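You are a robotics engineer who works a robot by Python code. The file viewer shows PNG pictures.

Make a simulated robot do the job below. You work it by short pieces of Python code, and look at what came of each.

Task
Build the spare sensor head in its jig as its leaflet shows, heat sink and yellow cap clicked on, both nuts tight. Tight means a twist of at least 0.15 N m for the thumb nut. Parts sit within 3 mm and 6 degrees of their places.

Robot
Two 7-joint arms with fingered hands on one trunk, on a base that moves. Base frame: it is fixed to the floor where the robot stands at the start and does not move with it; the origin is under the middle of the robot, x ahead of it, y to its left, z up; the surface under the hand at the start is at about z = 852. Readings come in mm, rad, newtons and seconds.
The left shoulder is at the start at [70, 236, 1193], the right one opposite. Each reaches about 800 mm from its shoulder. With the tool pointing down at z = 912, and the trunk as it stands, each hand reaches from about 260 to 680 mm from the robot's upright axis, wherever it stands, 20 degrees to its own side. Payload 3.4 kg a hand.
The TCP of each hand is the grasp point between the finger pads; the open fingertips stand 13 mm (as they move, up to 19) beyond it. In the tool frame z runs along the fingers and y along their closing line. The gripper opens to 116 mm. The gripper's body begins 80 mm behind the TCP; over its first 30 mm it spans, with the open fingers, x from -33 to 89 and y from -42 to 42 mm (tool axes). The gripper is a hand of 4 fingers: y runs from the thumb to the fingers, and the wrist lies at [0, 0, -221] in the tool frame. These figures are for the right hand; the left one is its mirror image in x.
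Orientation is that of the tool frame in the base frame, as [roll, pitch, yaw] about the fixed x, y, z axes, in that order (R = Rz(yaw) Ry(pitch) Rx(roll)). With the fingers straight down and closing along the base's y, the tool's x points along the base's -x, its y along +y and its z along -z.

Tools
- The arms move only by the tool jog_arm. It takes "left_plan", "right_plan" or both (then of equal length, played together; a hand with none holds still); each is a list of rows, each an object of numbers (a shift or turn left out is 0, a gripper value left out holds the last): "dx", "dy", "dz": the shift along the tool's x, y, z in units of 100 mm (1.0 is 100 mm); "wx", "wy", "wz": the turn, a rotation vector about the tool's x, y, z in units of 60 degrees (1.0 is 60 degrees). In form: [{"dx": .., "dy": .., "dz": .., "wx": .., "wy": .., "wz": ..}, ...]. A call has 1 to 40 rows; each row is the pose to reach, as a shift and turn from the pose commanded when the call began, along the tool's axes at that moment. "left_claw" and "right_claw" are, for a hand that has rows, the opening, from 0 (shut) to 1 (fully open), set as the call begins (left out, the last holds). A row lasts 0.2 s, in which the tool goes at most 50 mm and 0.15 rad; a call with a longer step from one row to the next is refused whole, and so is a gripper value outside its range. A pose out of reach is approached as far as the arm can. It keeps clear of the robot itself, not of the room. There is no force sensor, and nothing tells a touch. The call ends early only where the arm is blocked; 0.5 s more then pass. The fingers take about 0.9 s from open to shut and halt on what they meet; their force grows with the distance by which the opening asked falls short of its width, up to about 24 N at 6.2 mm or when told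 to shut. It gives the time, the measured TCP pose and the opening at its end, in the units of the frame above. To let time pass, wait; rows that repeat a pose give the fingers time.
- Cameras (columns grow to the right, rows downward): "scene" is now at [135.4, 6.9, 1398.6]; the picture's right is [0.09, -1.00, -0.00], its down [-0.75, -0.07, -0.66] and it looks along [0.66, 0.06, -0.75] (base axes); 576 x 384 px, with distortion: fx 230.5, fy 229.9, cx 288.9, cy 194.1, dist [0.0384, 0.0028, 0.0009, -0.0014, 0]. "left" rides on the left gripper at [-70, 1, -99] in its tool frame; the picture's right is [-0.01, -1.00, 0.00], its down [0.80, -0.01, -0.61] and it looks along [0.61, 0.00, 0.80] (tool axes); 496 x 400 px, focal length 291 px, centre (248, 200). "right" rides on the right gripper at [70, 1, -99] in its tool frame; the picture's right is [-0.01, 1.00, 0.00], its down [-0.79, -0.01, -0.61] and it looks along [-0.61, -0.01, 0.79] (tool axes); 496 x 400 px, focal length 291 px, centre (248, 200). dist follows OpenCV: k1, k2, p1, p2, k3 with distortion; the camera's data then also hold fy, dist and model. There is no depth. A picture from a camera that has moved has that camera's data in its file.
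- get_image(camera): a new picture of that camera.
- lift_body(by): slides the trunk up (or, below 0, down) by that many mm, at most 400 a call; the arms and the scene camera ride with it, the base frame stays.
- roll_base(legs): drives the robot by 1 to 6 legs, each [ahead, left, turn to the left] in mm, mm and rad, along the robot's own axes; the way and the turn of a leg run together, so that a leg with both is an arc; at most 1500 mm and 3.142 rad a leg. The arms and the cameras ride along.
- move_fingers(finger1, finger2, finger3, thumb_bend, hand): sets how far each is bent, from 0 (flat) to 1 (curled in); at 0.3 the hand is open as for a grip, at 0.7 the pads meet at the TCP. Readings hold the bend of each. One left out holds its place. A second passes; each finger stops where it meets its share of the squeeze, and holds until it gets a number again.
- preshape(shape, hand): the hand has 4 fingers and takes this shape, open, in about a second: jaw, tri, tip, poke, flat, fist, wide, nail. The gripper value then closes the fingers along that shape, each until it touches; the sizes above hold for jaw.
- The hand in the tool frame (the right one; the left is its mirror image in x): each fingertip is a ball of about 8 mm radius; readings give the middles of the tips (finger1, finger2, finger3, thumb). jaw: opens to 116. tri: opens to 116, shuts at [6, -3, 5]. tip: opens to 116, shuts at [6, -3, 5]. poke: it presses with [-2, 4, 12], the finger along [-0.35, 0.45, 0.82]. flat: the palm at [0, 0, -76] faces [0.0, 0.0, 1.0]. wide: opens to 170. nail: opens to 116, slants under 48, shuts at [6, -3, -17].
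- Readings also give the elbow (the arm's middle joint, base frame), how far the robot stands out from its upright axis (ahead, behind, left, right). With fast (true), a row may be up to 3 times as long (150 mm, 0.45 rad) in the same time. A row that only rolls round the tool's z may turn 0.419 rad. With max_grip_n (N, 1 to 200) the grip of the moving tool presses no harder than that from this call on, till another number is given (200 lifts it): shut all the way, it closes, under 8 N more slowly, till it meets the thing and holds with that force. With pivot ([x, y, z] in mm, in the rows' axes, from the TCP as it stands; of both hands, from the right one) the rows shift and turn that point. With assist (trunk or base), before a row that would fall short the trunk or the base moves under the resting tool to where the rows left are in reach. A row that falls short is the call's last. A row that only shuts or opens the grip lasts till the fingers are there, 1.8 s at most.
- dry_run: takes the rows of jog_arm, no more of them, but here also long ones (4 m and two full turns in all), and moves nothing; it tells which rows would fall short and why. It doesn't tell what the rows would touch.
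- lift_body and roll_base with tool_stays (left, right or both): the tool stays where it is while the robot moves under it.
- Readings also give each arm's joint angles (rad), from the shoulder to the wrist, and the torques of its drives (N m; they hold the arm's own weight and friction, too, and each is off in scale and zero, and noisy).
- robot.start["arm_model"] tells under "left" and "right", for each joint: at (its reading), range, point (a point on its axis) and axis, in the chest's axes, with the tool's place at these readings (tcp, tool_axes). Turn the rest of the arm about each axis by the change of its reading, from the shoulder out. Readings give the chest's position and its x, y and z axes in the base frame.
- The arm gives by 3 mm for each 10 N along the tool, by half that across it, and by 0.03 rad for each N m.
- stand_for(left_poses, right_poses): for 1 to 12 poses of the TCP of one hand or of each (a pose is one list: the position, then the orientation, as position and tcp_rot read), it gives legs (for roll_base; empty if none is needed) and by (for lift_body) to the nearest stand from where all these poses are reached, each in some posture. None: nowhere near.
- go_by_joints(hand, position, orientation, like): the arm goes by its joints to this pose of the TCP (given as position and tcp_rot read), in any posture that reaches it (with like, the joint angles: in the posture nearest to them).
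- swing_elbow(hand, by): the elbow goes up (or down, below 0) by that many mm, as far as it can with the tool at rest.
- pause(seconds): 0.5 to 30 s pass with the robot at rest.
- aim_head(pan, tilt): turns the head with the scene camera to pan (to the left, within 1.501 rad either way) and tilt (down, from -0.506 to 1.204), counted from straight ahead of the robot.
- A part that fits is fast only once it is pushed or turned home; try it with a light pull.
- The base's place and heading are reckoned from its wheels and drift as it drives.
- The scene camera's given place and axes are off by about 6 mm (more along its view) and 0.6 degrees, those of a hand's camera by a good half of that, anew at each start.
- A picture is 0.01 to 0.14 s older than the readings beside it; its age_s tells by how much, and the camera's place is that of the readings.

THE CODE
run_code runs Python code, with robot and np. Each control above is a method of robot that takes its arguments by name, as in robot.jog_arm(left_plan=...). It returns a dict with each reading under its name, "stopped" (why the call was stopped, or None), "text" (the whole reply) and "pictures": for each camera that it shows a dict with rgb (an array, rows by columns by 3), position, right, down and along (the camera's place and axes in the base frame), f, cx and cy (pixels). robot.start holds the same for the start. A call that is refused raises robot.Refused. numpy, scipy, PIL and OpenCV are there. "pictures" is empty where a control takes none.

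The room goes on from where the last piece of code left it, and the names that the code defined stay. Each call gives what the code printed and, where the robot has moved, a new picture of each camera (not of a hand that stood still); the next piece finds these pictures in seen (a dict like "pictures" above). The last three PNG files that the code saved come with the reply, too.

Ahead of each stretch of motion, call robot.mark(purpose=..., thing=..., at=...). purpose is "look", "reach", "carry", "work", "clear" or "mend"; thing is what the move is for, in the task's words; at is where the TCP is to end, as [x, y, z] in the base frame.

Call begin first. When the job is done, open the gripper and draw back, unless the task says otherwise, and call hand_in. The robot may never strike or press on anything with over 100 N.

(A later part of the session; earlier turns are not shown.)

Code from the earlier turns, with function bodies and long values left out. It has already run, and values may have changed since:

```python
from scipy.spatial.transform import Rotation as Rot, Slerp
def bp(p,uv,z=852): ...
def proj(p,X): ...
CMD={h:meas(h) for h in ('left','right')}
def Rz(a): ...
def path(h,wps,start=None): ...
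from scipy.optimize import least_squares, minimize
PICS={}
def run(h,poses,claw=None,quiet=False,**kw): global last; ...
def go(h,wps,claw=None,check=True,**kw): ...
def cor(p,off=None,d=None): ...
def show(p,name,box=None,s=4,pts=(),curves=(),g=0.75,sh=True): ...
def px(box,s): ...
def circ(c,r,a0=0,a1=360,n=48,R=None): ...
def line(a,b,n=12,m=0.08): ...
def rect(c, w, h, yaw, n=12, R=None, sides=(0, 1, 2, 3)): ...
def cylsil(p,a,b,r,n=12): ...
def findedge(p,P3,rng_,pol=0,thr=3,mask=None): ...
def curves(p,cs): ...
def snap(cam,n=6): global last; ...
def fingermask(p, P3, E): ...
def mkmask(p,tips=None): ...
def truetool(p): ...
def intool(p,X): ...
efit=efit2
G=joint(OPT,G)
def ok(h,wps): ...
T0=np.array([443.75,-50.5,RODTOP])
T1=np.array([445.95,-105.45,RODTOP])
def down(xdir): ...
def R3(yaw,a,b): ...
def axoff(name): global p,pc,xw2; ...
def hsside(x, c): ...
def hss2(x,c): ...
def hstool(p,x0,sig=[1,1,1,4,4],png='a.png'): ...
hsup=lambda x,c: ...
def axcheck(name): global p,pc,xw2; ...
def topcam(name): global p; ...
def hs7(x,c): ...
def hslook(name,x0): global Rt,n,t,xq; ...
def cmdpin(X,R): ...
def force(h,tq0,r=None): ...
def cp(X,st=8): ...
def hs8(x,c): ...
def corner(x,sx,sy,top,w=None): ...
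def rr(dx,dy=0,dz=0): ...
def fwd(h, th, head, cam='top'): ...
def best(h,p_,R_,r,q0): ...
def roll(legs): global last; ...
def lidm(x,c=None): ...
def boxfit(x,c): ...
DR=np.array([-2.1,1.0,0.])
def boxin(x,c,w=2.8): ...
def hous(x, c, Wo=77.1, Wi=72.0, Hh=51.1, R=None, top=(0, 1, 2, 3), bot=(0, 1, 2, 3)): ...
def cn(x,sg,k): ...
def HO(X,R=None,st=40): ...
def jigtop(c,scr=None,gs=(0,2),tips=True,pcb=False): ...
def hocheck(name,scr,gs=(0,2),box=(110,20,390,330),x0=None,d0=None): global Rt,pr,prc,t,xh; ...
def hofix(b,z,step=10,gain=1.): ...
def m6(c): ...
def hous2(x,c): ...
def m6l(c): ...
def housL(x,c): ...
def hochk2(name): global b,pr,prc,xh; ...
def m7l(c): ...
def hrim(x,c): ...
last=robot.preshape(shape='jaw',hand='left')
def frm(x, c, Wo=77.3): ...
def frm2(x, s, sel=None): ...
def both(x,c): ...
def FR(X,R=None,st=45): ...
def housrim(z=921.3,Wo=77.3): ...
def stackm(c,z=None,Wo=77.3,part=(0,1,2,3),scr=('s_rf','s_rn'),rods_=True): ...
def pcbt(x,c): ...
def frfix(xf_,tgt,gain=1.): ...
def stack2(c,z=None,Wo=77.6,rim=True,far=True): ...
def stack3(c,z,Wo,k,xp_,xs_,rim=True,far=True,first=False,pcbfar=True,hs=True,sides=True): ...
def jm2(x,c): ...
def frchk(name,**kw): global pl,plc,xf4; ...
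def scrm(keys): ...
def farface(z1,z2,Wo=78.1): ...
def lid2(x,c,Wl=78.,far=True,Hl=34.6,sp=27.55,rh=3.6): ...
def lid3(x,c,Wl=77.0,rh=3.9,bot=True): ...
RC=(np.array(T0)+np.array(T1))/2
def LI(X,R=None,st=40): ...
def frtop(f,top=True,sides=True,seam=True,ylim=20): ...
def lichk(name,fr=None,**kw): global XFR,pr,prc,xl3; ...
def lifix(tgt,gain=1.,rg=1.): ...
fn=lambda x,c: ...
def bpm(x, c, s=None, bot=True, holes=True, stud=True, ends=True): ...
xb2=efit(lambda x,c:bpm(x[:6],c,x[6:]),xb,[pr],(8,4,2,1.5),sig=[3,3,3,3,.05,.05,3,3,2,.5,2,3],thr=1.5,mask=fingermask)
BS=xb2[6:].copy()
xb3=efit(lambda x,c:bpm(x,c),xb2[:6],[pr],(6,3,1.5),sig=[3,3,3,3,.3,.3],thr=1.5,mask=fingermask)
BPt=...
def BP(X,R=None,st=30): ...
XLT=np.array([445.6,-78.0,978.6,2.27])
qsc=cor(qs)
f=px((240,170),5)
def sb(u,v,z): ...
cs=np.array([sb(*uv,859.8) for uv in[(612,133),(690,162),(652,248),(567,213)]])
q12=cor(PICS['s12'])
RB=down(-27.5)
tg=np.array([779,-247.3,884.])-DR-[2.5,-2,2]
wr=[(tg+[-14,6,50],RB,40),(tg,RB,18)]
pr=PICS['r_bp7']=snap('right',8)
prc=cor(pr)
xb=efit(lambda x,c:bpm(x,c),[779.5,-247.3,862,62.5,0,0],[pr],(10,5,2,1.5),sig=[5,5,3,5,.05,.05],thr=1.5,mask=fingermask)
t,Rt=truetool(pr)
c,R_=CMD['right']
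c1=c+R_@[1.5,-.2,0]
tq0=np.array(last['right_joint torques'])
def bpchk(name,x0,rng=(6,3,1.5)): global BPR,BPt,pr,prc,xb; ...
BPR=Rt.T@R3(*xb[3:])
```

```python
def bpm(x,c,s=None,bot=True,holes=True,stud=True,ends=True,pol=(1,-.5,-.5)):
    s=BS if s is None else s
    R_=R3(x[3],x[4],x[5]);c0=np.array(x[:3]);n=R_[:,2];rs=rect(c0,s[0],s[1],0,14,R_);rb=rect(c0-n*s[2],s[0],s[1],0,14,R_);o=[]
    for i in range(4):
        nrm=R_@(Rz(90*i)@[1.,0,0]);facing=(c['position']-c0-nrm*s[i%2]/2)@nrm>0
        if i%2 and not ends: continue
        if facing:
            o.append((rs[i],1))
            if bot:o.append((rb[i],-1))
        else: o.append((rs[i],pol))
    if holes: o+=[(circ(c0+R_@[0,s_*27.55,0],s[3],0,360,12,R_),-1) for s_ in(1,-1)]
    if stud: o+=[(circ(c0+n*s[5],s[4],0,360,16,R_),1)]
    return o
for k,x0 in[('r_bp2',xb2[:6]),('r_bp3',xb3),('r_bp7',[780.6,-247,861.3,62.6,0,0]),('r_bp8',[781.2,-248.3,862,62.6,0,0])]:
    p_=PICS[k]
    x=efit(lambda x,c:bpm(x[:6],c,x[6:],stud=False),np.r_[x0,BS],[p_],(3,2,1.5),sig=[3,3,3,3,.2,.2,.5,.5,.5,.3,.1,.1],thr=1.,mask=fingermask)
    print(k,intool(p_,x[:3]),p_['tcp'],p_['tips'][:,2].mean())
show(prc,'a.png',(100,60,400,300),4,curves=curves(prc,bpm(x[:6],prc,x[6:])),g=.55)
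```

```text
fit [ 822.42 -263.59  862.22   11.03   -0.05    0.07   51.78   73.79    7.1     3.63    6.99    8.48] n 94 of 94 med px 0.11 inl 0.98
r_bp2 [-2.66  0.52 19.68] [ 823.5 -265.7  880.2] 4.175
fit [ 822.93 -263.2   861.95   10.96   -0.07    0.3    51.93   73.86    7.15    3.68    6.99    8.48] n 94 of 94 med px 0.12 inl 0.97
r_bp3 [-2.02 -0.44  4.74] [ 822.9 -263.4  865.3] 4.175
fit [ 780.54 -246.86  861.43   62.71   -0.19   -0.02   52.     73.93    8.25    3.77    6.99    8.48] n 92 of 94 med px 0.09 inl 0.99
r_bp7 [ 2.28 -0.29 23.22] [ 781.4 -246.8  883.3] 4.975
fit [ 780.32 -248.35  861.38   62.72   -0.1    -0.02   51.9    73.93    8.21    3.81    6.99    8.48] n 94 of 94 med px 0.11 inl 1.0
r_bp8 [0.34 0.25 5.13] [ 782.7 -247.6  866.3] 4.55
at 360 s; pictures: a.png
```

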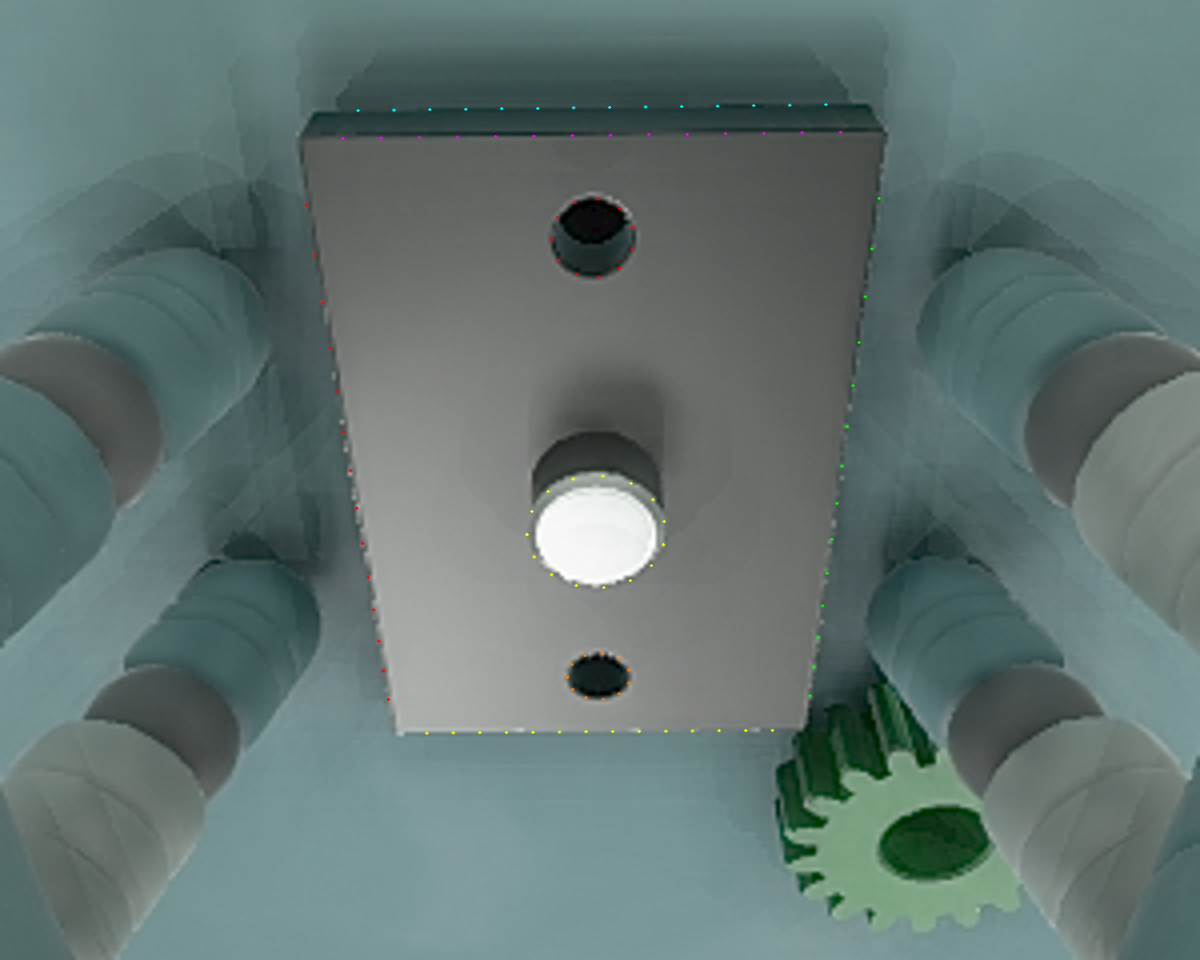

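```python
BS=np.array([51.95,73.9,8.0,3.8,7.0,8.4])
pa,pb,pc6=PICS['r_bp7'],PICS['r_bp8'],PICS['r_bp6']
fb=px((100,60),4);fa=px((100,40),4)
g0=bp(cor(pb),fb(935,843),866);print(g0,bp(cor(pa),fa(897,812),866),bp(cor(pc6),(315,0),866))
def gm(x,c):
    if c['position'][2]>1050: return [(circ(x[:3],x[3],120,240,10),-1)]
    return [(circ(x[:3],x[3],60,230,12),-1)]
xg=efit(gm,[*g0,6.5],[pa,pb,pc6],(5,3,1.5),sig=[4,4,4,2],thr=2)
show(cor(pb),'a.png',(280,220,370,300),10,curves=[proj(cor(pb),circ(xg[:3],xg[3])),proj(cor(pb),circ(xg[:3],19.5,n=40)),proj(cor(pb),circ([*xg[:2],853.2],19.5,n=40))])
show(cor(pc6),'b.png',(275,0,355,50),12,curves=[proj(cor(pc6),circ(xg[:3],xg[3])),proj(cor(pc6),circ(xg[:3],19.5,n=40))])
```

```text
[ 712.85 -262.88  866.  ] [ 713.21 -260.49  866.  ] [ 709.59 -260.84  866.  ]
fit [ 714.43 -262.87  866.74    8.58] n 23 of 34 med px 0.3 inl 0.7
at 360 s; pictures: a.png, b.png
```

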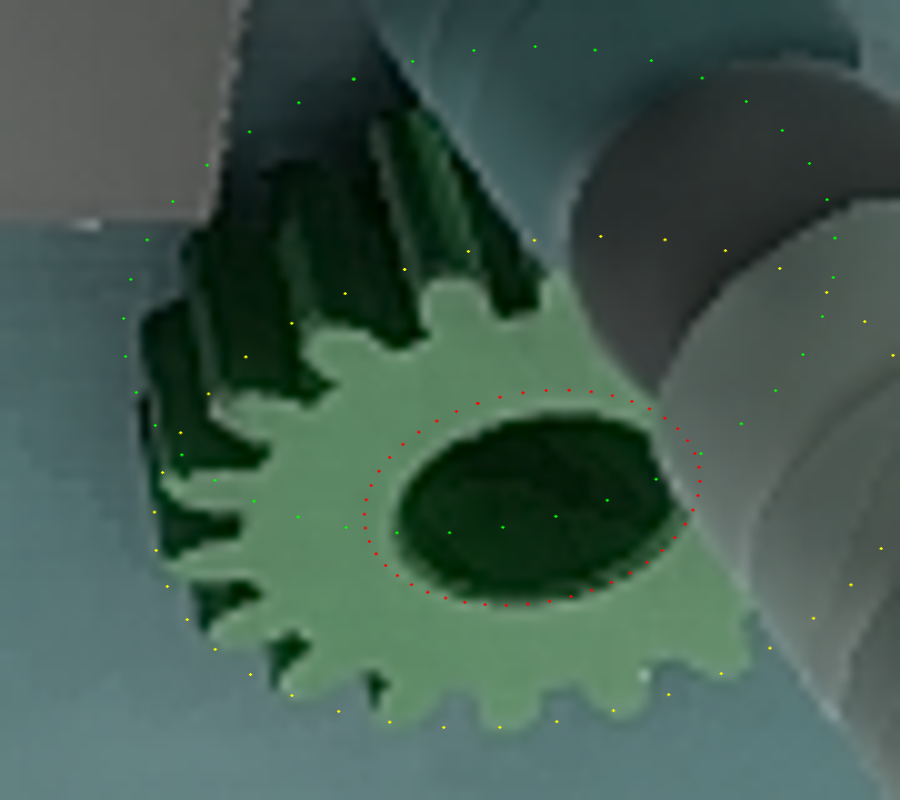

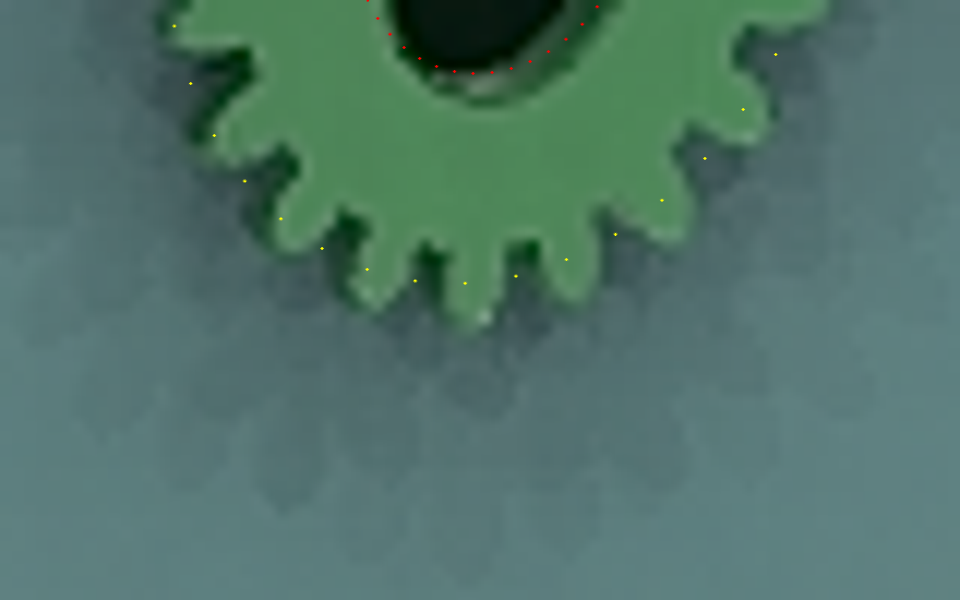

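```python
c,R_=CMD['right'];z0=c+[0,0,6.8]
run('right',[(z0-[0,0,1.5],R_)]*4,claw=0.3,max_grip_n=6);print(last['right_fingertips'])
bpchk('bp9',[.3,.2,5.2],(3,2,1.5))
t,Rt=truetool(pr);dxy=np.r_[np.array([711.2,-262.4])-xb[:2],0];print(dxy)
robot.mark(purpose='mend',thing='black plate',at=[713,-263,878])
if last['right_grip_width']<52:
    go('right',[(z0+[0,0,19],R_,7),(z0+dxy+[0,0,19],R_,19),(z0+dxy+[0,0,11.5],R_,4)],check=False)
    print(last['right_fingertips'])
    bpchk('bp10',BPt,(4,2,1.5))
```

```text
t=361.3 right pos [ 782.9 -248.   866.7] d_cmd [ 2.88 -1.18  4.4 ] rot err(deg) [-0.06 -0.04 -0.17] w=48.2 stopped=None
[[18.6, 31.8, 3.4], [-18.6, 31.9, 4.2], [-19.5, -32.3, 3.9], [18.7, -31.0, 3.8]]
fit [ 780.97 -249.49  861.13   62.17    0.11   -0.34] n 85 of 110 med px 0.16 inl 0.93
in tool [0.64 0.22 5.55] [ 90.26   0.04 179.73]
[-69.77 -12.91   0.  ]
t=363.5 right pos [ 714.  -261.   878.1] d_cmd [ 3.75 -1.27  2.8 ] rot err(deg) [-0.    0.07 -0.17] w=48.2 stopped=None
[[18.6, 31.8, 3.4], [-18.6, 31.9, 4.2], [-19.5, -32.3, 3.9], [18.7, -31.0, 3.8]]
fit [ 709.47 -260.52  873.65   62.04   -0.23   -0.45] n 82 of 110 med px 0.14 inl 0.91
in tool [0.49 0.14 5.83] [ 90.34   0.46 179.62]
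at 363 s; pictures: scene, right, a.png
```

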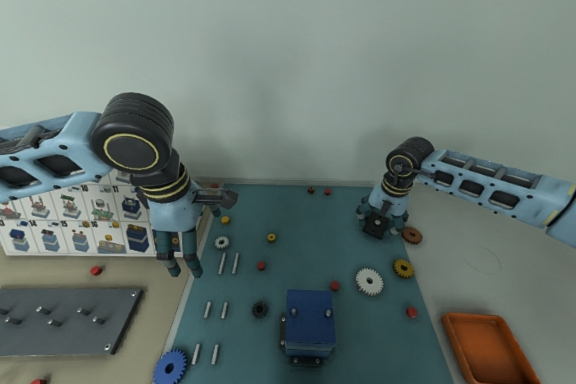

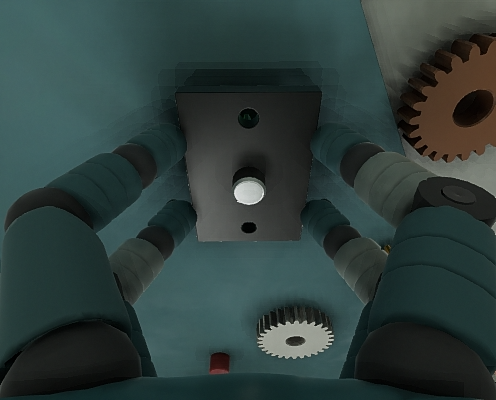

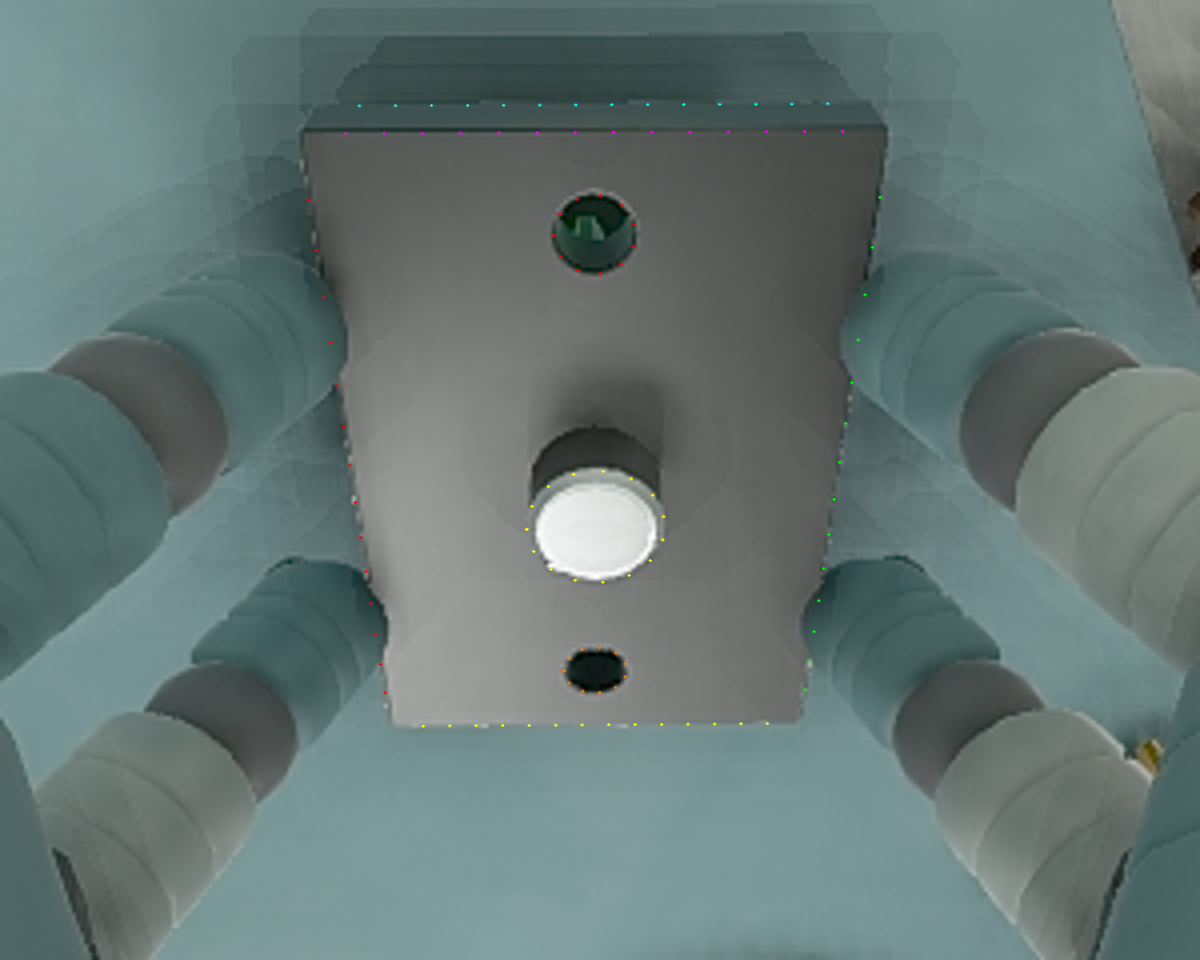

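```python
c,R_=CMD['right']
run('right',[(c+[0,0,-.7],R_),(c+[0,0,-.7],R_),(c+[0,0,-2.8],R_),(c+[0,0,-5],R_)],claw=0.52,max_grip_n=14)
bpchk('bp11',BPt-[0,0,4.3],(4,2,1.5));print(last['right_fingertips'])
if 0<BPt[2]<3 and abs(BPt[1])<2:
    run('right',[CMD['right']]*3,claw=0.33,max_grip_n=14);print(last['right_fingertips'])
    robot.mark(purpose='carry',thing='black plate',at=[447,-79,988])
    c,R_=CMD['right']
    go('right',[(c+[0,0,14],R_,7),(np.array([670,-170,895.]),down(-45),25,.14)],check=False)
    bpchk('bp12',BPt,(4,2,1.5));print(last['right_fingertips'])
```

```text
t=365.4 right pos [ 712.4 -261.2  872.4] d_cmd [ 2.15 -1.47  2.1 ] rot err(deg) [-0.    0.07 -0.17] w=60.0 stopped=None
fit [ 710.8  -261.09  872.95   62.16   -0.18   -0.3 ] n 93 of 110 med px 0.13 inl 0.91
in tool [0.59 0.31 0.18] [ 90.25   0.37 179.71]
[[18.5, 38.2, 3.9], [-18.8, 38.5, 4.9], [-18.6, -38.5, 3.6], [19.0, -37.7, 3.4]]
t=366.7 right pos [ 712.4 -261.3  872.1] d_cmd [ 2.15 -1.57  1.8 ] rot err(deg) [-0.    0.07 -0.17] w=47.2 stopped=None
[[19.3, 30.5, 4.2], [-18.8, 31.1, 4.9], [-19.4, -30.7, 4.2], [19.7, -30.9, 3.9]]
t=368.5 right pos [ 673.1 -171.5  898.6] d_cmd [ 3.1 -1.5  3.6] rot err(deg) [-0.31 -0.02 -0.09] w=47.2 stopped=None
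fit [ 669.61 -171.18  900.74   44.8    -0.33   -0.26] n 90 of 110 med px 0.14 inl 0.96
in tool [ 0.5  -0.08 -0.18] [ 90.08   0.22 179.62]
[[19.3, 30.5, 4.2], [-18.8, 31.1, 4.9], [-19.4, -30.7, 4.2], [19.7, -30.9, 3.9]]
at 369 s; pictures: scene, right, a.png
```

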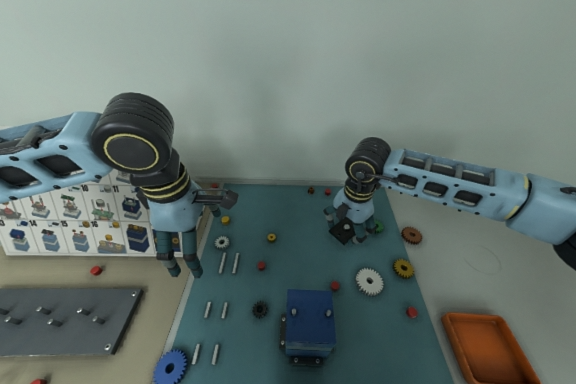

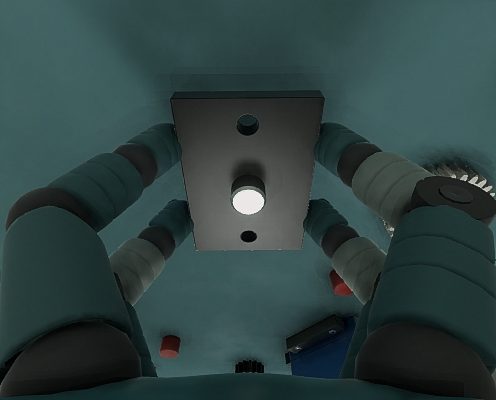

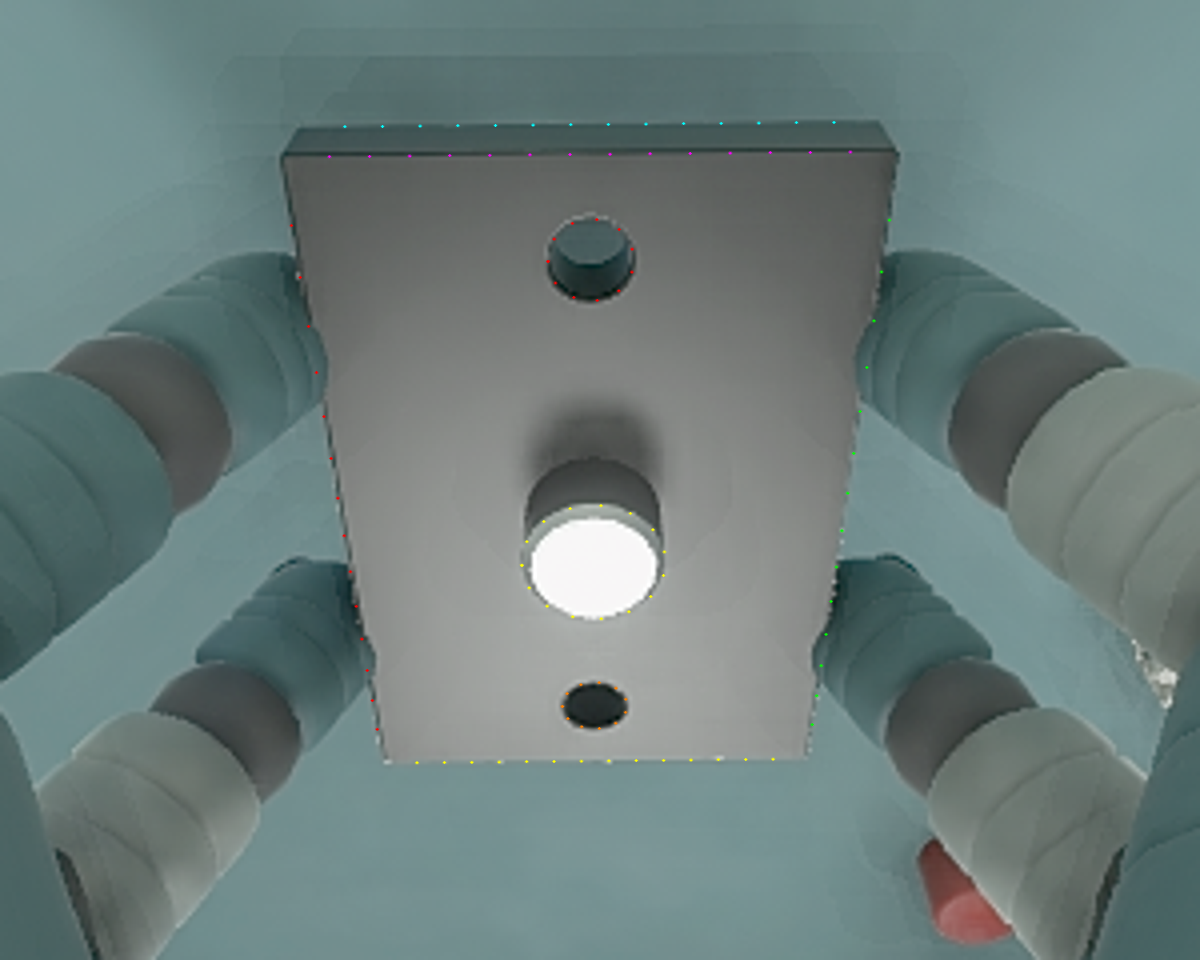

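```python
RBp=Rz(G[2])@BPR.T
print(Rot.from_matrix(RBp@down(-87.7).T).as_rotvec()*57.3)
wr=[(np.array([600,-120,975.]),down(-65),32,.14),BP([530,-90,1022],st=32),BP([RC[0]+12,RC[1],1022],st=30),BP([RC[0],RC[1],1017],st=8)]
print(ok('right',wr),len(path('right',wr)))
go('right',wr)
pr=PICS['r_bp13']=snap('right',8);pr['key']='R';mkmask(pr);pr['delta']=np.r_[DR+[.5,0,2.0],0,0,0];prc=cor(pr)
def lidside(Wl=77.,zs=True,ylim=-20):
    Rg=Rz(XLT[3]);c0=XLT[:3];h=Wl/2
    L=lambda a,b,n=8:line(c0+Rg@np.array(a,float),c0+Rg@np.array(b,float),n)
    o=[(L((-34,-h,0),(34,-h,0),12),(0,-1,0)),(L((h,-36,0),(h,ylim,0),6),(-.5,-.5,1)),(L((-h,ylim,0),(-h,-36,0),6),(-.5,-.5,1))]
    if zs: o+=[(L((-33,-39.05,-35.7),(33,-39.05,-35.7),10),(-1,-.3,1))]
    return o
show(prc,'a.png',(110,0,390,280),4,curves=curves(prc,scrm(('s_rf','s_rn'))+lidside()),g=.6)
print(last['right_fingertips'],last['right_grip_width'])
```

```text
[0.2  0.39 0.16]
OK 12
t=372.1 right pos [ 448.   -79.1 1016.8] d_cmd [ 3.65 -0.62  1.48] rot err(deg) [-0.16  0.11 -0.24] w=47.2 stopped=None
[[19.3, 30.5, 4.2], [-18.8, 31.1, 4.9], [-19.4, -30.7, 4.2], [19.7, -30.9, 3.9]] 47.2
at 372 s; pictures: scene, right, a.png
```

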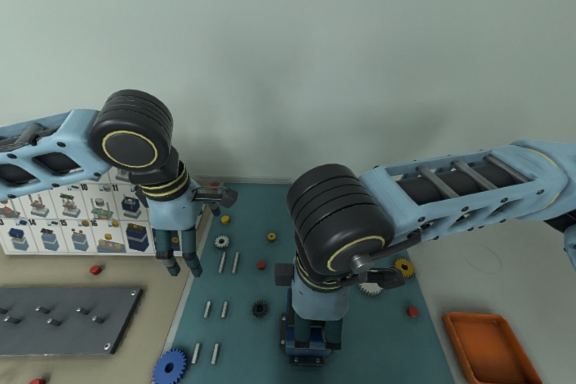

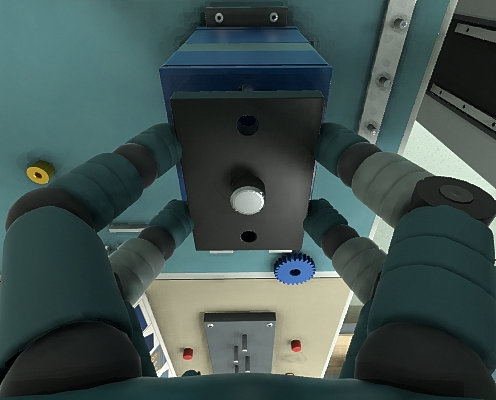

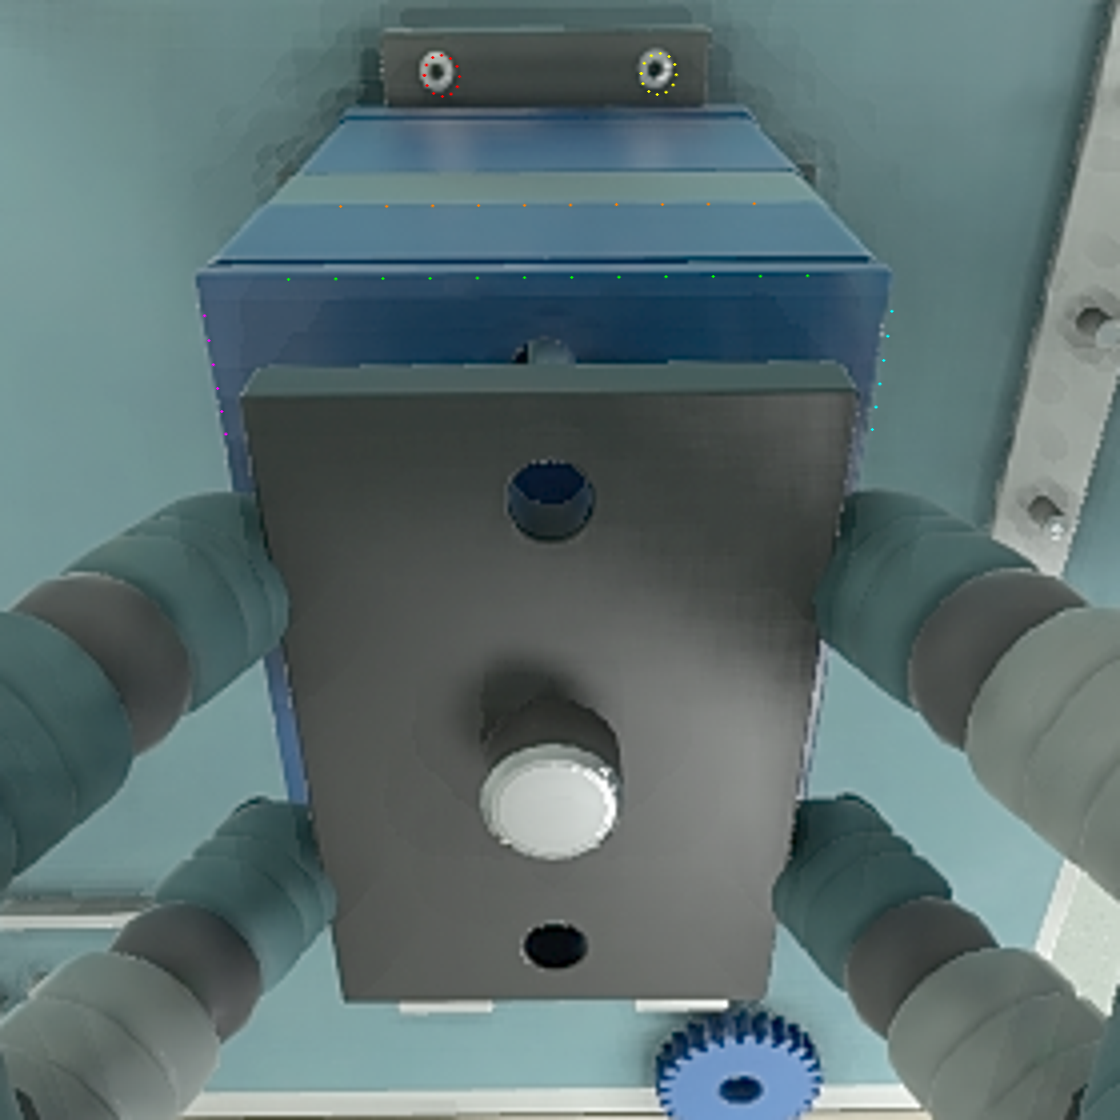

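```python
pa,pb=PICS['r_bp5'],PICS['r_li8']
for p_ in(pa,pb): p_['key']='R';mkmask(p_)
pb['delta']=np.r_[-1.5,.5,2.3,0,0,0]
def lidfull(x,c):
    xl_=[x[12],x[13],x[14],x[15],0,0];Rg=Rz(x[15]);c0=np.array(xl_[:3]);rs=rect(c0,77,77,x[15],14)
    o=scrm(('s_fl','s_fr'))+[(rs[i],(-.5,-.5,1)) for i in(1,2,3)]+[(rs[0],(0,-1,0))]
    o+=[(line(c0+Rg@[39.05,-33,-35.7],c0+Rg@[39.05,33,-35.7],10),(-1,-.3,1))]
    for j in(0,1):
        T=np.array([x[16+2*j],x[17+2*j],x[20]])
        o+=[(k,1) for k in cylsil(c,np.r_[T[:2],987],np.r_[T[:2],995],x[21],6)]+[(circ(T-[0,0,1],x[21],130,230,7),1)]
    return o
x0=np.r_[pa['delta'],pb['delta'],XLT,T0[:2],T1[:2],997.3,3.0]
x=efit(lidfull,x0,[pa,pb],(4,2,1.5),sig=[2,2,.7,.002,.002,.004]*2+[.7,.7,.5,.3]+[.5]*4+[.5,.5],camfn=lambda x,i:cor((pa,pb)[i],None,x[6*i:6*i+6]))
pa['delta']=x[:6];pb['delta']=x[6:12];XLT=x[12:16].copy();TT=[np.r_[x[16:18],x[20]],np.r_[x[18:20],x[20]]];print(XLT,TT,x[21])
show(cor(pa),'b.png',(150,50,340,210),5,curves=curves(cor(pa),lidfull(x,cor(pa))))
RC=(TT[0]+TT[1])/2;RY=np.degrees(np.arctan2(-(TT[0][0]-TT[1][0]),TT[0][1]-TT[1][1]));print(RC,RY)
def bpchk2(name,ylim=-20,holes=True):
    global pr,prc,xb
    if name:
        d0=pr['delta'].copy();pr=PICS['r_'+name]=snap('right',8);pr['key']='R';mkmask(pr);pr['delta']=d0
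    fn=lambda x,c:scrm(('s_rf','s_rn'))+lidside(ylim=ylim)
    pr['delta']=efit(fn,pr['delta'],[pr],(4,2,1.5),sig=(2,2,.7,.002,.002,.004),camfn=lambda x,i:cor(pr,None,x));prc=cor(pr)
    t,Rt=truetool(pr);e=Rot.from_matrix(Rt@BPR).as_euler('ZXY',degrees=True)
    xb=efit(lambda x,c:bpm(x,c,bot=False,holes=holes,pol=(1,0,-1)),[*(t+Rt@BPt),*e],[pr],(2,1.5),sig=[.4,.4,.4,.5,.5,.5],thr=1.5,mask=fingermask)
    bt=xb[:3]-R3(*xb[3:])[:,2]*8;print('in tool',intool(pr,xb[:3]),'bottom',bt,'vs rods',bt[:2]-RC[:2],'yaw',xb[3]-RY)
    show(prc,'a.png',(110,0,390,280),4,curves=curves(prc,fn(0,prc)+bpm(xb,prc)),g=.6)
bpchk2(None)
```

```text
fit [  -2.66    1.67    2.82   -0.     -0.      0.     -2.13    1.78    2.28   -0.     -0.     -0.    445.71  -77.65  978.04    2.14  443.5   -50.78  445.75 -106.06  997.67    3.03] n 247 of 260 med px 0.1 inl 0.96
[445.71 -77.65 978.04   2.14] [array([443.5 , -50.78, 997.67]), array([ 445.75, -106.06,  997.67])] 3.0269610557441027
[444.63 -78.42 997.67] 2.3320142356720797
fit [-1.96  1.98  1.95 -0.    0.    0.  ] n 52 of 60 med px 0.26 inl 0.85
fit [ 445.    -78.62 1017.07    2.44   -0.25    0.14] n 61 of 96 med px 0.26 inl 0.77
in tool [ 0.3  -0.1  -0.15] bottom [ 444.98  -78.66 1009.07] vs rods [ 0.35 -0.24] yaw 0.10404842912315893
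at 372 s; pictures: b.png, a.png
```

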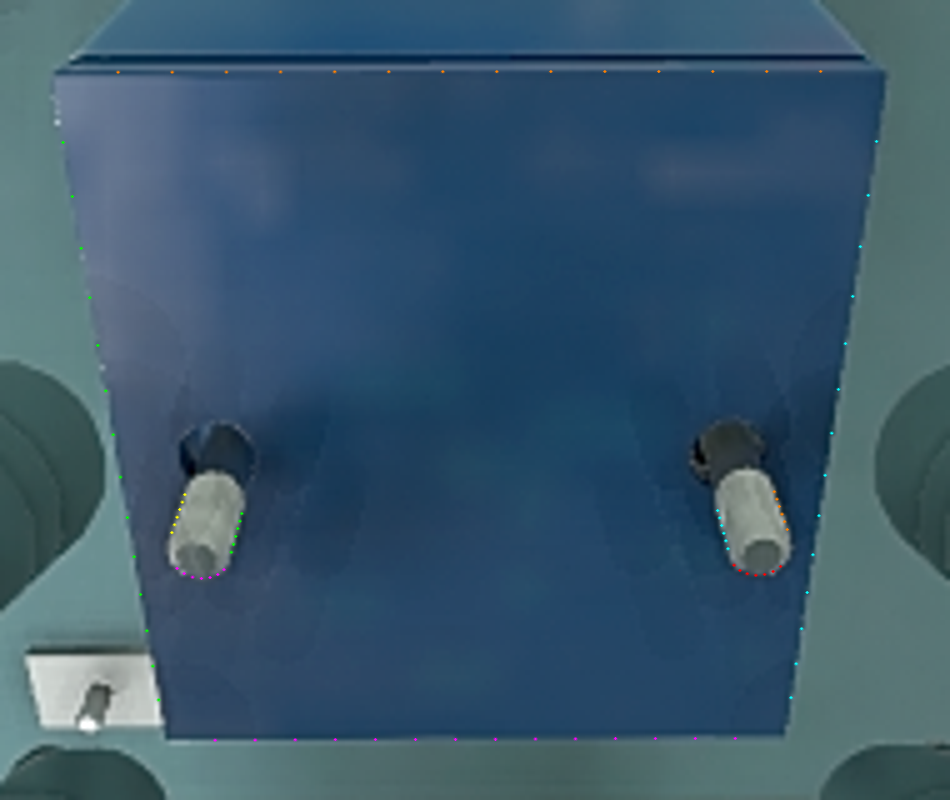

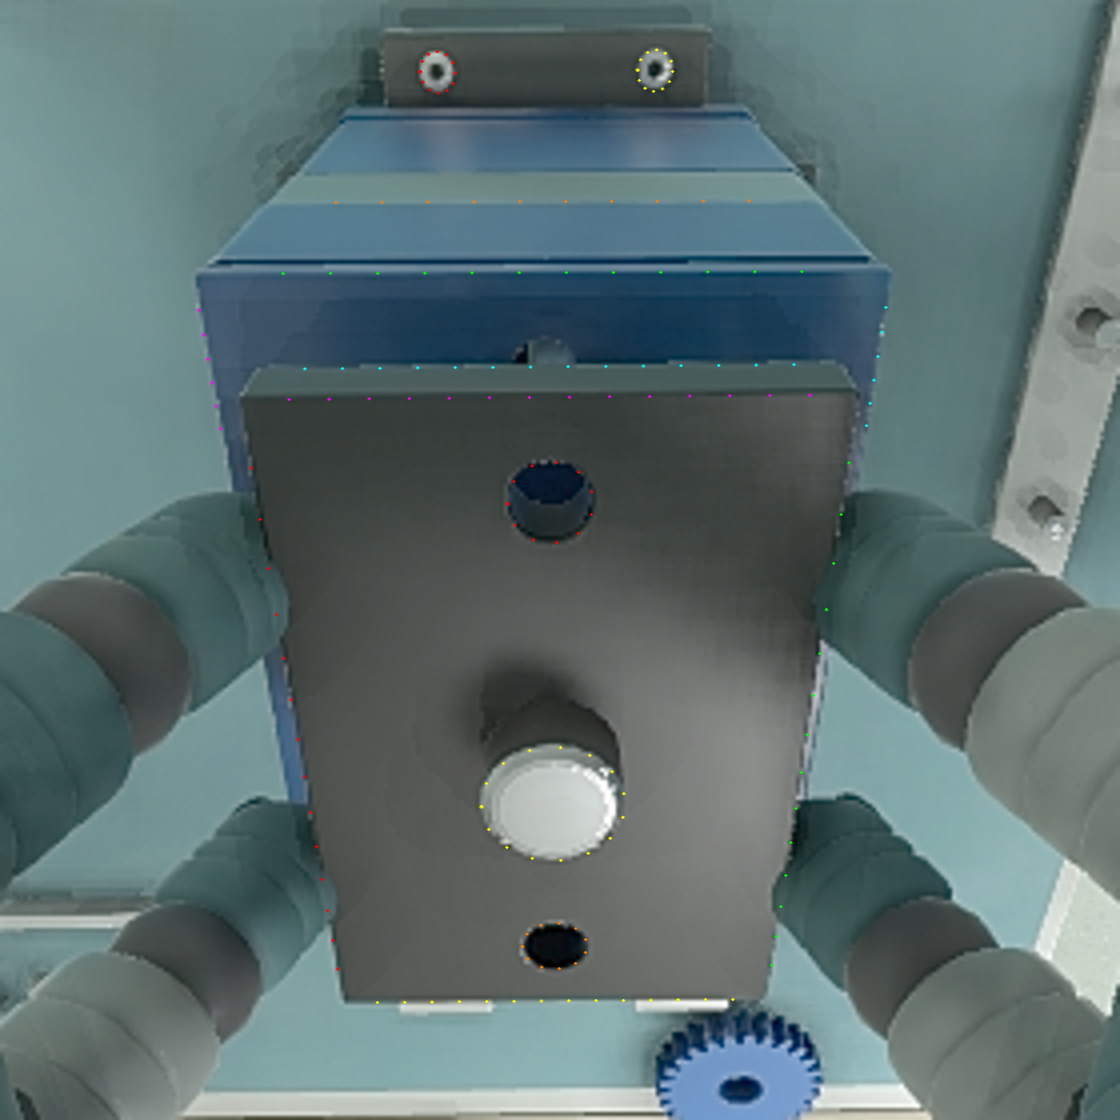

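```python
c,R_=CMD['right']
go('right',[(c+[-.3,.3,-9.3],R_,4)])
bpchk2('bp14',ylim=-26)
bt=xb[:3]-R3(*xb[3:])[:,2]*8;e_=bt[:2]-RC[:2]
if np.linalg.norm(e_)<1.3:
    c,R_=CMD['right'];tq0=np.array(last['right_joint torques']);d_=np.r_[-e_*.8,0]
    go('right',[(c+d_+[0,0,-1],R_,2.5),(c+d_+[0,0,984.2-bt[2]],R_,2.5)])
    force('right',tq0)
    bpchk2('bp15',ylim=-30,holes=False)
```

```text
t=373.1 right pos [ 446.7  -79.2 1006.6] d_cmd [ 2.65 -1.02  0.58] rot err(deg) [-0.16 -0.01 -0.12] w=47.2 stopped=None
fit [-2.51  2.77  2.49 -0.01  0.    0.  ] n 43 of 60 med px 0.24 inl 0.72
fit [ 444.12  -77.16 1008.93    2.41   -0.61    0.15] n 66 of 96 med px 0.17 inl 0.92
in tool [ 0.29 -0.15 -0.09] bottom [ 444.1   -77.24 1000.93] vs rods [-0.53  1.17] yaw 0.07685616059958633
t=375.3 right pos [446.3 -80.2 989.9] d_cmd [ 1.83 -1.08  0.6 ] rot err(deg) [-0.16 -0.01 -0.12] w=36.8 stopped=None
force by the hand [-0.2 -1.7 -0.4] res [ 0.23  0.19 -0.16  0.05  0.03 -0.09 -0.11]
fit [-2.46  3.59  2.82 -0.01  0.   -0.  ] n 44 of 60 med px 0.17 inl 0.75
fit [444.16 -78.82 992.8    2.64  -0.46   0.08] n 7 of 72 med px 0.06 inl 0.86
in tool [ 0.66 -0.36 -0.09] bottom [444.15 -78.89 984.8 ] vs rods [-0.48 -0.47] yaw 0.31029734871375325
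at 376 s; pictures: scene, right, a.png
```

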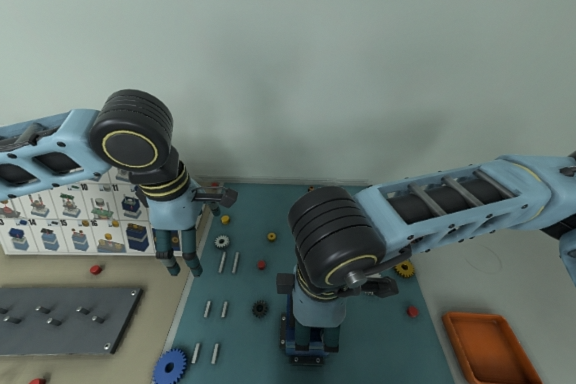

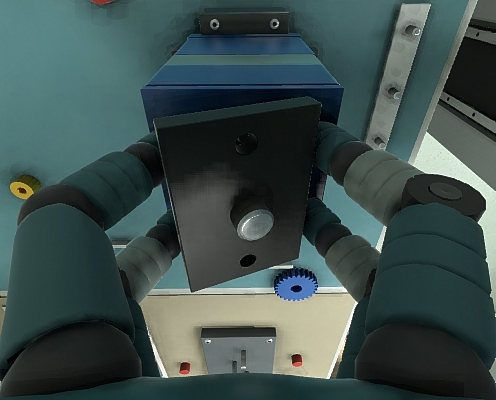

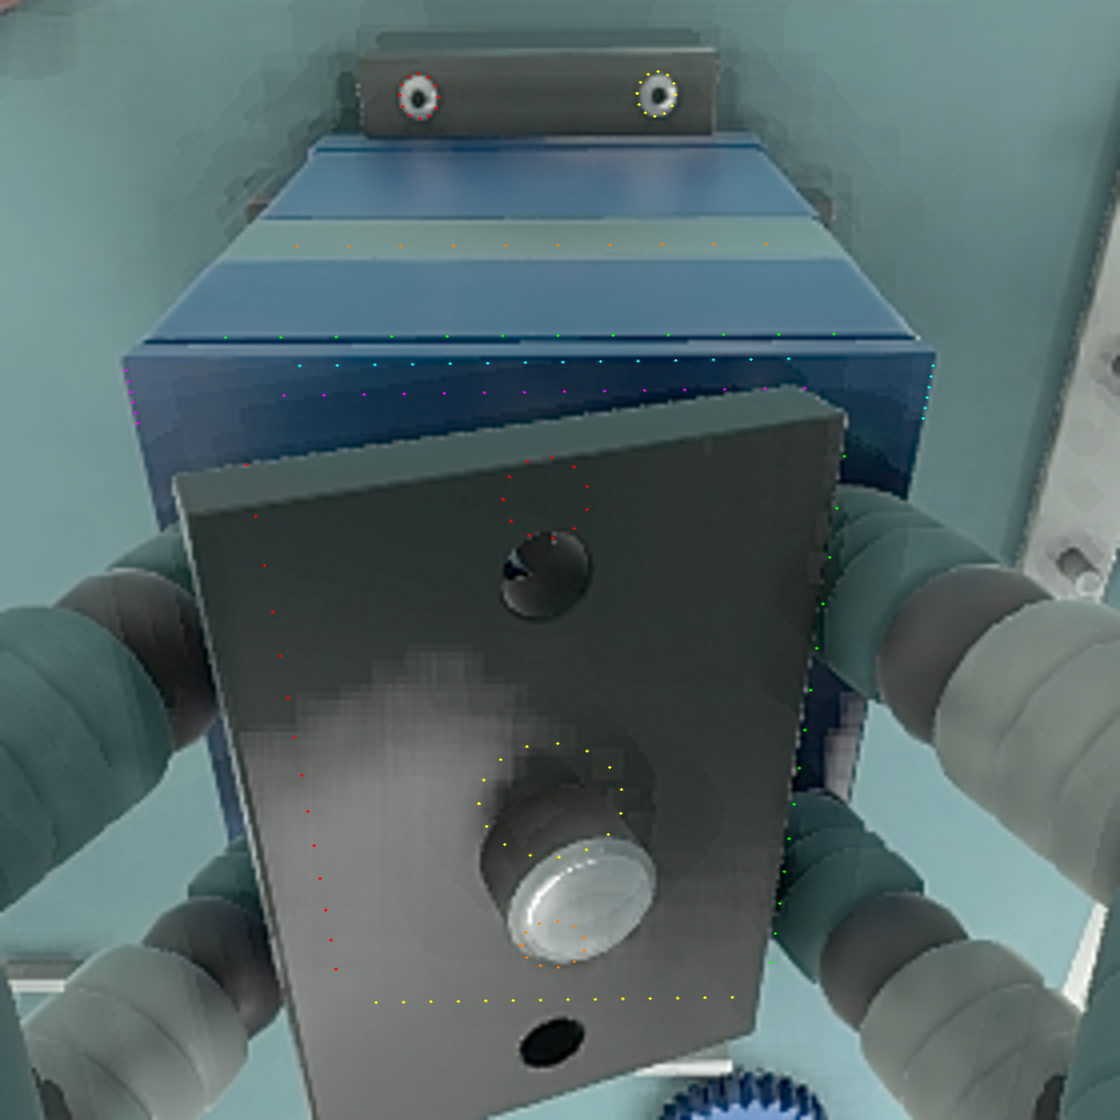

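```python
f=px((110,0),4)
def lidside2(Wl=77.,ylim=-28):
    Rg=Rz(XLT[3]);c0=XLT[:3];h=Wl/2
    L=lambda a,b,n=8:line(c0+Rg@np.array(a,float),c0+Rg@np.array(b,float),n)
    return [(L((-34,-h,0),(34,-h,0),12),(0,-1,0)),(L((h,-37,0),(h,ylim,0),6),(-.5,-.5,1)),(L((-h,ylim,0),(-h,-37,0),6),(-.5,-.5,1)),
      (L((-33,-39.05,-35.7),(33,-39.05,-35.7),10),(-1,-.3,1)),(L((-33,-39.05,-57.6),(33,-39.05,-57.6),10),(1,.3,-1))]
for k in('r_bp13','r_bp14','r_bp15'):
    p_=PICS[k];best_=None
    for dy in(-1,0.5,2):
        d=efit(lambda x,c:scrm(('s_rf','s_rn'))+lidside2(),np.r_[-2,dy,2,0,0,0],[p_],(4,2,1.5),sig=(2,2,.7,.002,.002,.004),camfn=lambda x,i:cor(p_,None,x))
    print(k)
```

```text
fit [-2.03 -0.95  2.33  0.   -0.   -0.  ] n 21 of 70 med px 0.27 inl 0.71
fit [-1.8   1.91  2.21 -0.    0.    0.  ] n 65 of 70 med px 0.15 inl 0.86
fit [-1.8   1.92  2.2  -0.    0.    0.  ] n 65 of 70 med px 0.15 inl 0.86
r_bp13
fit [-2.61  0.18  2.23 -0.    0.   -0.  ] n 64 of 70 med px 0.18 inl 0.89
fit [-2.8   0.3   1.93 -0.    0.   -0.  ] n 62 of 70 med px 0.19 inl 0.89
fit [-2.63  2.08  2.63 -0.    0.   -0.  ] n 36 of 70 med px 0.1 inl 0.78
r_bp14
fit [-2.65  0.57  2.29  0.   -0.   -0.  ] n 61 of 70 med px 0.2 inl 0.8
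fit [-2.67  0.58  2.27  0.   -0.   -0.  ] n 61 of 70 med px 0.2 inl 0.8
fit [-2.75  3.15  2.56 -0.01 -0.   -0.  ] n 40 of 70 med px 0.17 inl 0.7
r_bp15
at 376 s; pictures: none, as the robot has not moved
```

```python
def locS(p_,ylim=-28,starts=(-1,0.5,2),dx=-2.3):
    res=[]
    for dy in starts:
        fn=lambda x,c:scrm(('s_rf','s_rn'))+lidside2(ylim=ylim)
        d=efit(fn,np.r_[dx,dy,2,0,0,0],[p_],(4,2,1.5),sig=(2,2,.7,.002,.002,.004),camfn=lambda x,i:cor(p_,None,x),quiet=True)
        c=cor(p_,None,d);n=0
        for P3,pol in fn(0,c):
            E,nn,ok_=findedge(c,P3,1.5,pol);n+=(ok_&(np.abs(((proj(c,P3)-E)*nn).sum(1))<.6)).sum()
        res.append((n,d))
    n,d=max(res,key=lambda a:a[0]);p_['delta']=d;print('inliers',[a[0] for a in res],d[:3],np.degrees(d[3:]));return cor(p_)
for k in('r_bp13','r_bp14','r_bp15'):
    p_=PICS[k];locS(p_);t,Rt=truetool(p_);print(k,t,(t+Rt@BPt)[:2]-RC[:2])
pr=PICS['r_bp15'];prc=cor(pr)
obs=[((188,514),(26,-36.95,0)),((845,413),(-26,-36.95,0)),((755,1030),(-26,36.95,0)),((176,477),(26,-36.95,-8)),((797,388),(-26,-36.95,-8)),((547,575),(0,-27.55,0)),((553,1042),(0,27.55,0)),((582,900),(0,0,8.4))]
def res(x):
    R_=R3(*x[3:]);return np.concatenate([proj(prc,x[:3]+R_@np.array(P3,float))-np.array(f(*uv)) for uv,P3 in obs])
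s=least_squares(res,[444.6,-78,1003,2,0,-20]);print(s.x,np.abs(s.fun).max())
xb=efit(lambda x,c:bpm(x,c,pol=0),s.x,[pr],(2,1.5),sig=[1,1,1,2,2,2],thr=1.5)
Rb=R3(*xb[3:]);print('normal',Rb[:,2])
for j in(0,1): print('rod tip',j,'in plate',Rb.T@(TT[j]-xb[:3]))
t,Rt=truetool(pr)
for tp in last['right_fingertips']: print('tip',t+Rt@np.array(tp),'in plate',Rb.T@(t+Rt@np.array(tp)-xb[:3]))
show(prc,'a.png',(110,60,390,310),4,curves=curves(prc,bpm(xb,prc))+[proj(prc,circ(T-[0,0,1],3)) for T in TT],g=.55)
qs=snap('scene',8);show(qs,'b.png',(270,300,350,375),12)
```

```text
inliers [np.int64(15), np.int64(56), np.int64(56)] [-1.8   1.91  2.2 ] [-0.1   0.11  0.06]
r_bp13 [ 444.96  -78.39 1017.17] [ 0.43 -0.47]
inliers [np.int64(57), np.int64(55), np.int64(28)] [-2.81  0.28  1.96] [-0.04  0.06 -0.07]
r_bp14 [ 443.91  -78.67 1008.79] [-0.62 -0.75]
inliers [np.int64(49), np.int64(49), np.int64(28)] [-2.66  0.57  2.29] [ 0.01 -0.04 -0.01]
r_bp15 [443.73 -80.12 992.93] [-0.8  -2.21]
[ 444.23  -80.23 1007.03    2.43    0.25  -20.6 ] 0.786914265762789
fit [ 444.17  -79.61 1006.69    2.5     0.51  -20.86] n 100 of 124 med px 0.21 inl 0.84
normal [-0.36 -0.02  0.93]
rod tip 0 in plate [-2.75 28.75 -8.87]
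rod tip 1 in plate [ -2.72 -26.57  -8.36]
tip [ 417.82 -100.31  987.54] in plate [-32.2  -19.71  -8.04]
tip [415.83 -62.77 988.53] in plate [-32.29  17.89  -7.3 ]
tip [468.07 -60.06 988.94] in plate [ 16.73  18.33 -25.54]
tip [470.29 -98.39 988.75] in plate [ 17.3  -20.07 -25.6 ]
at 376 s; pictures: a.png, b.png
```

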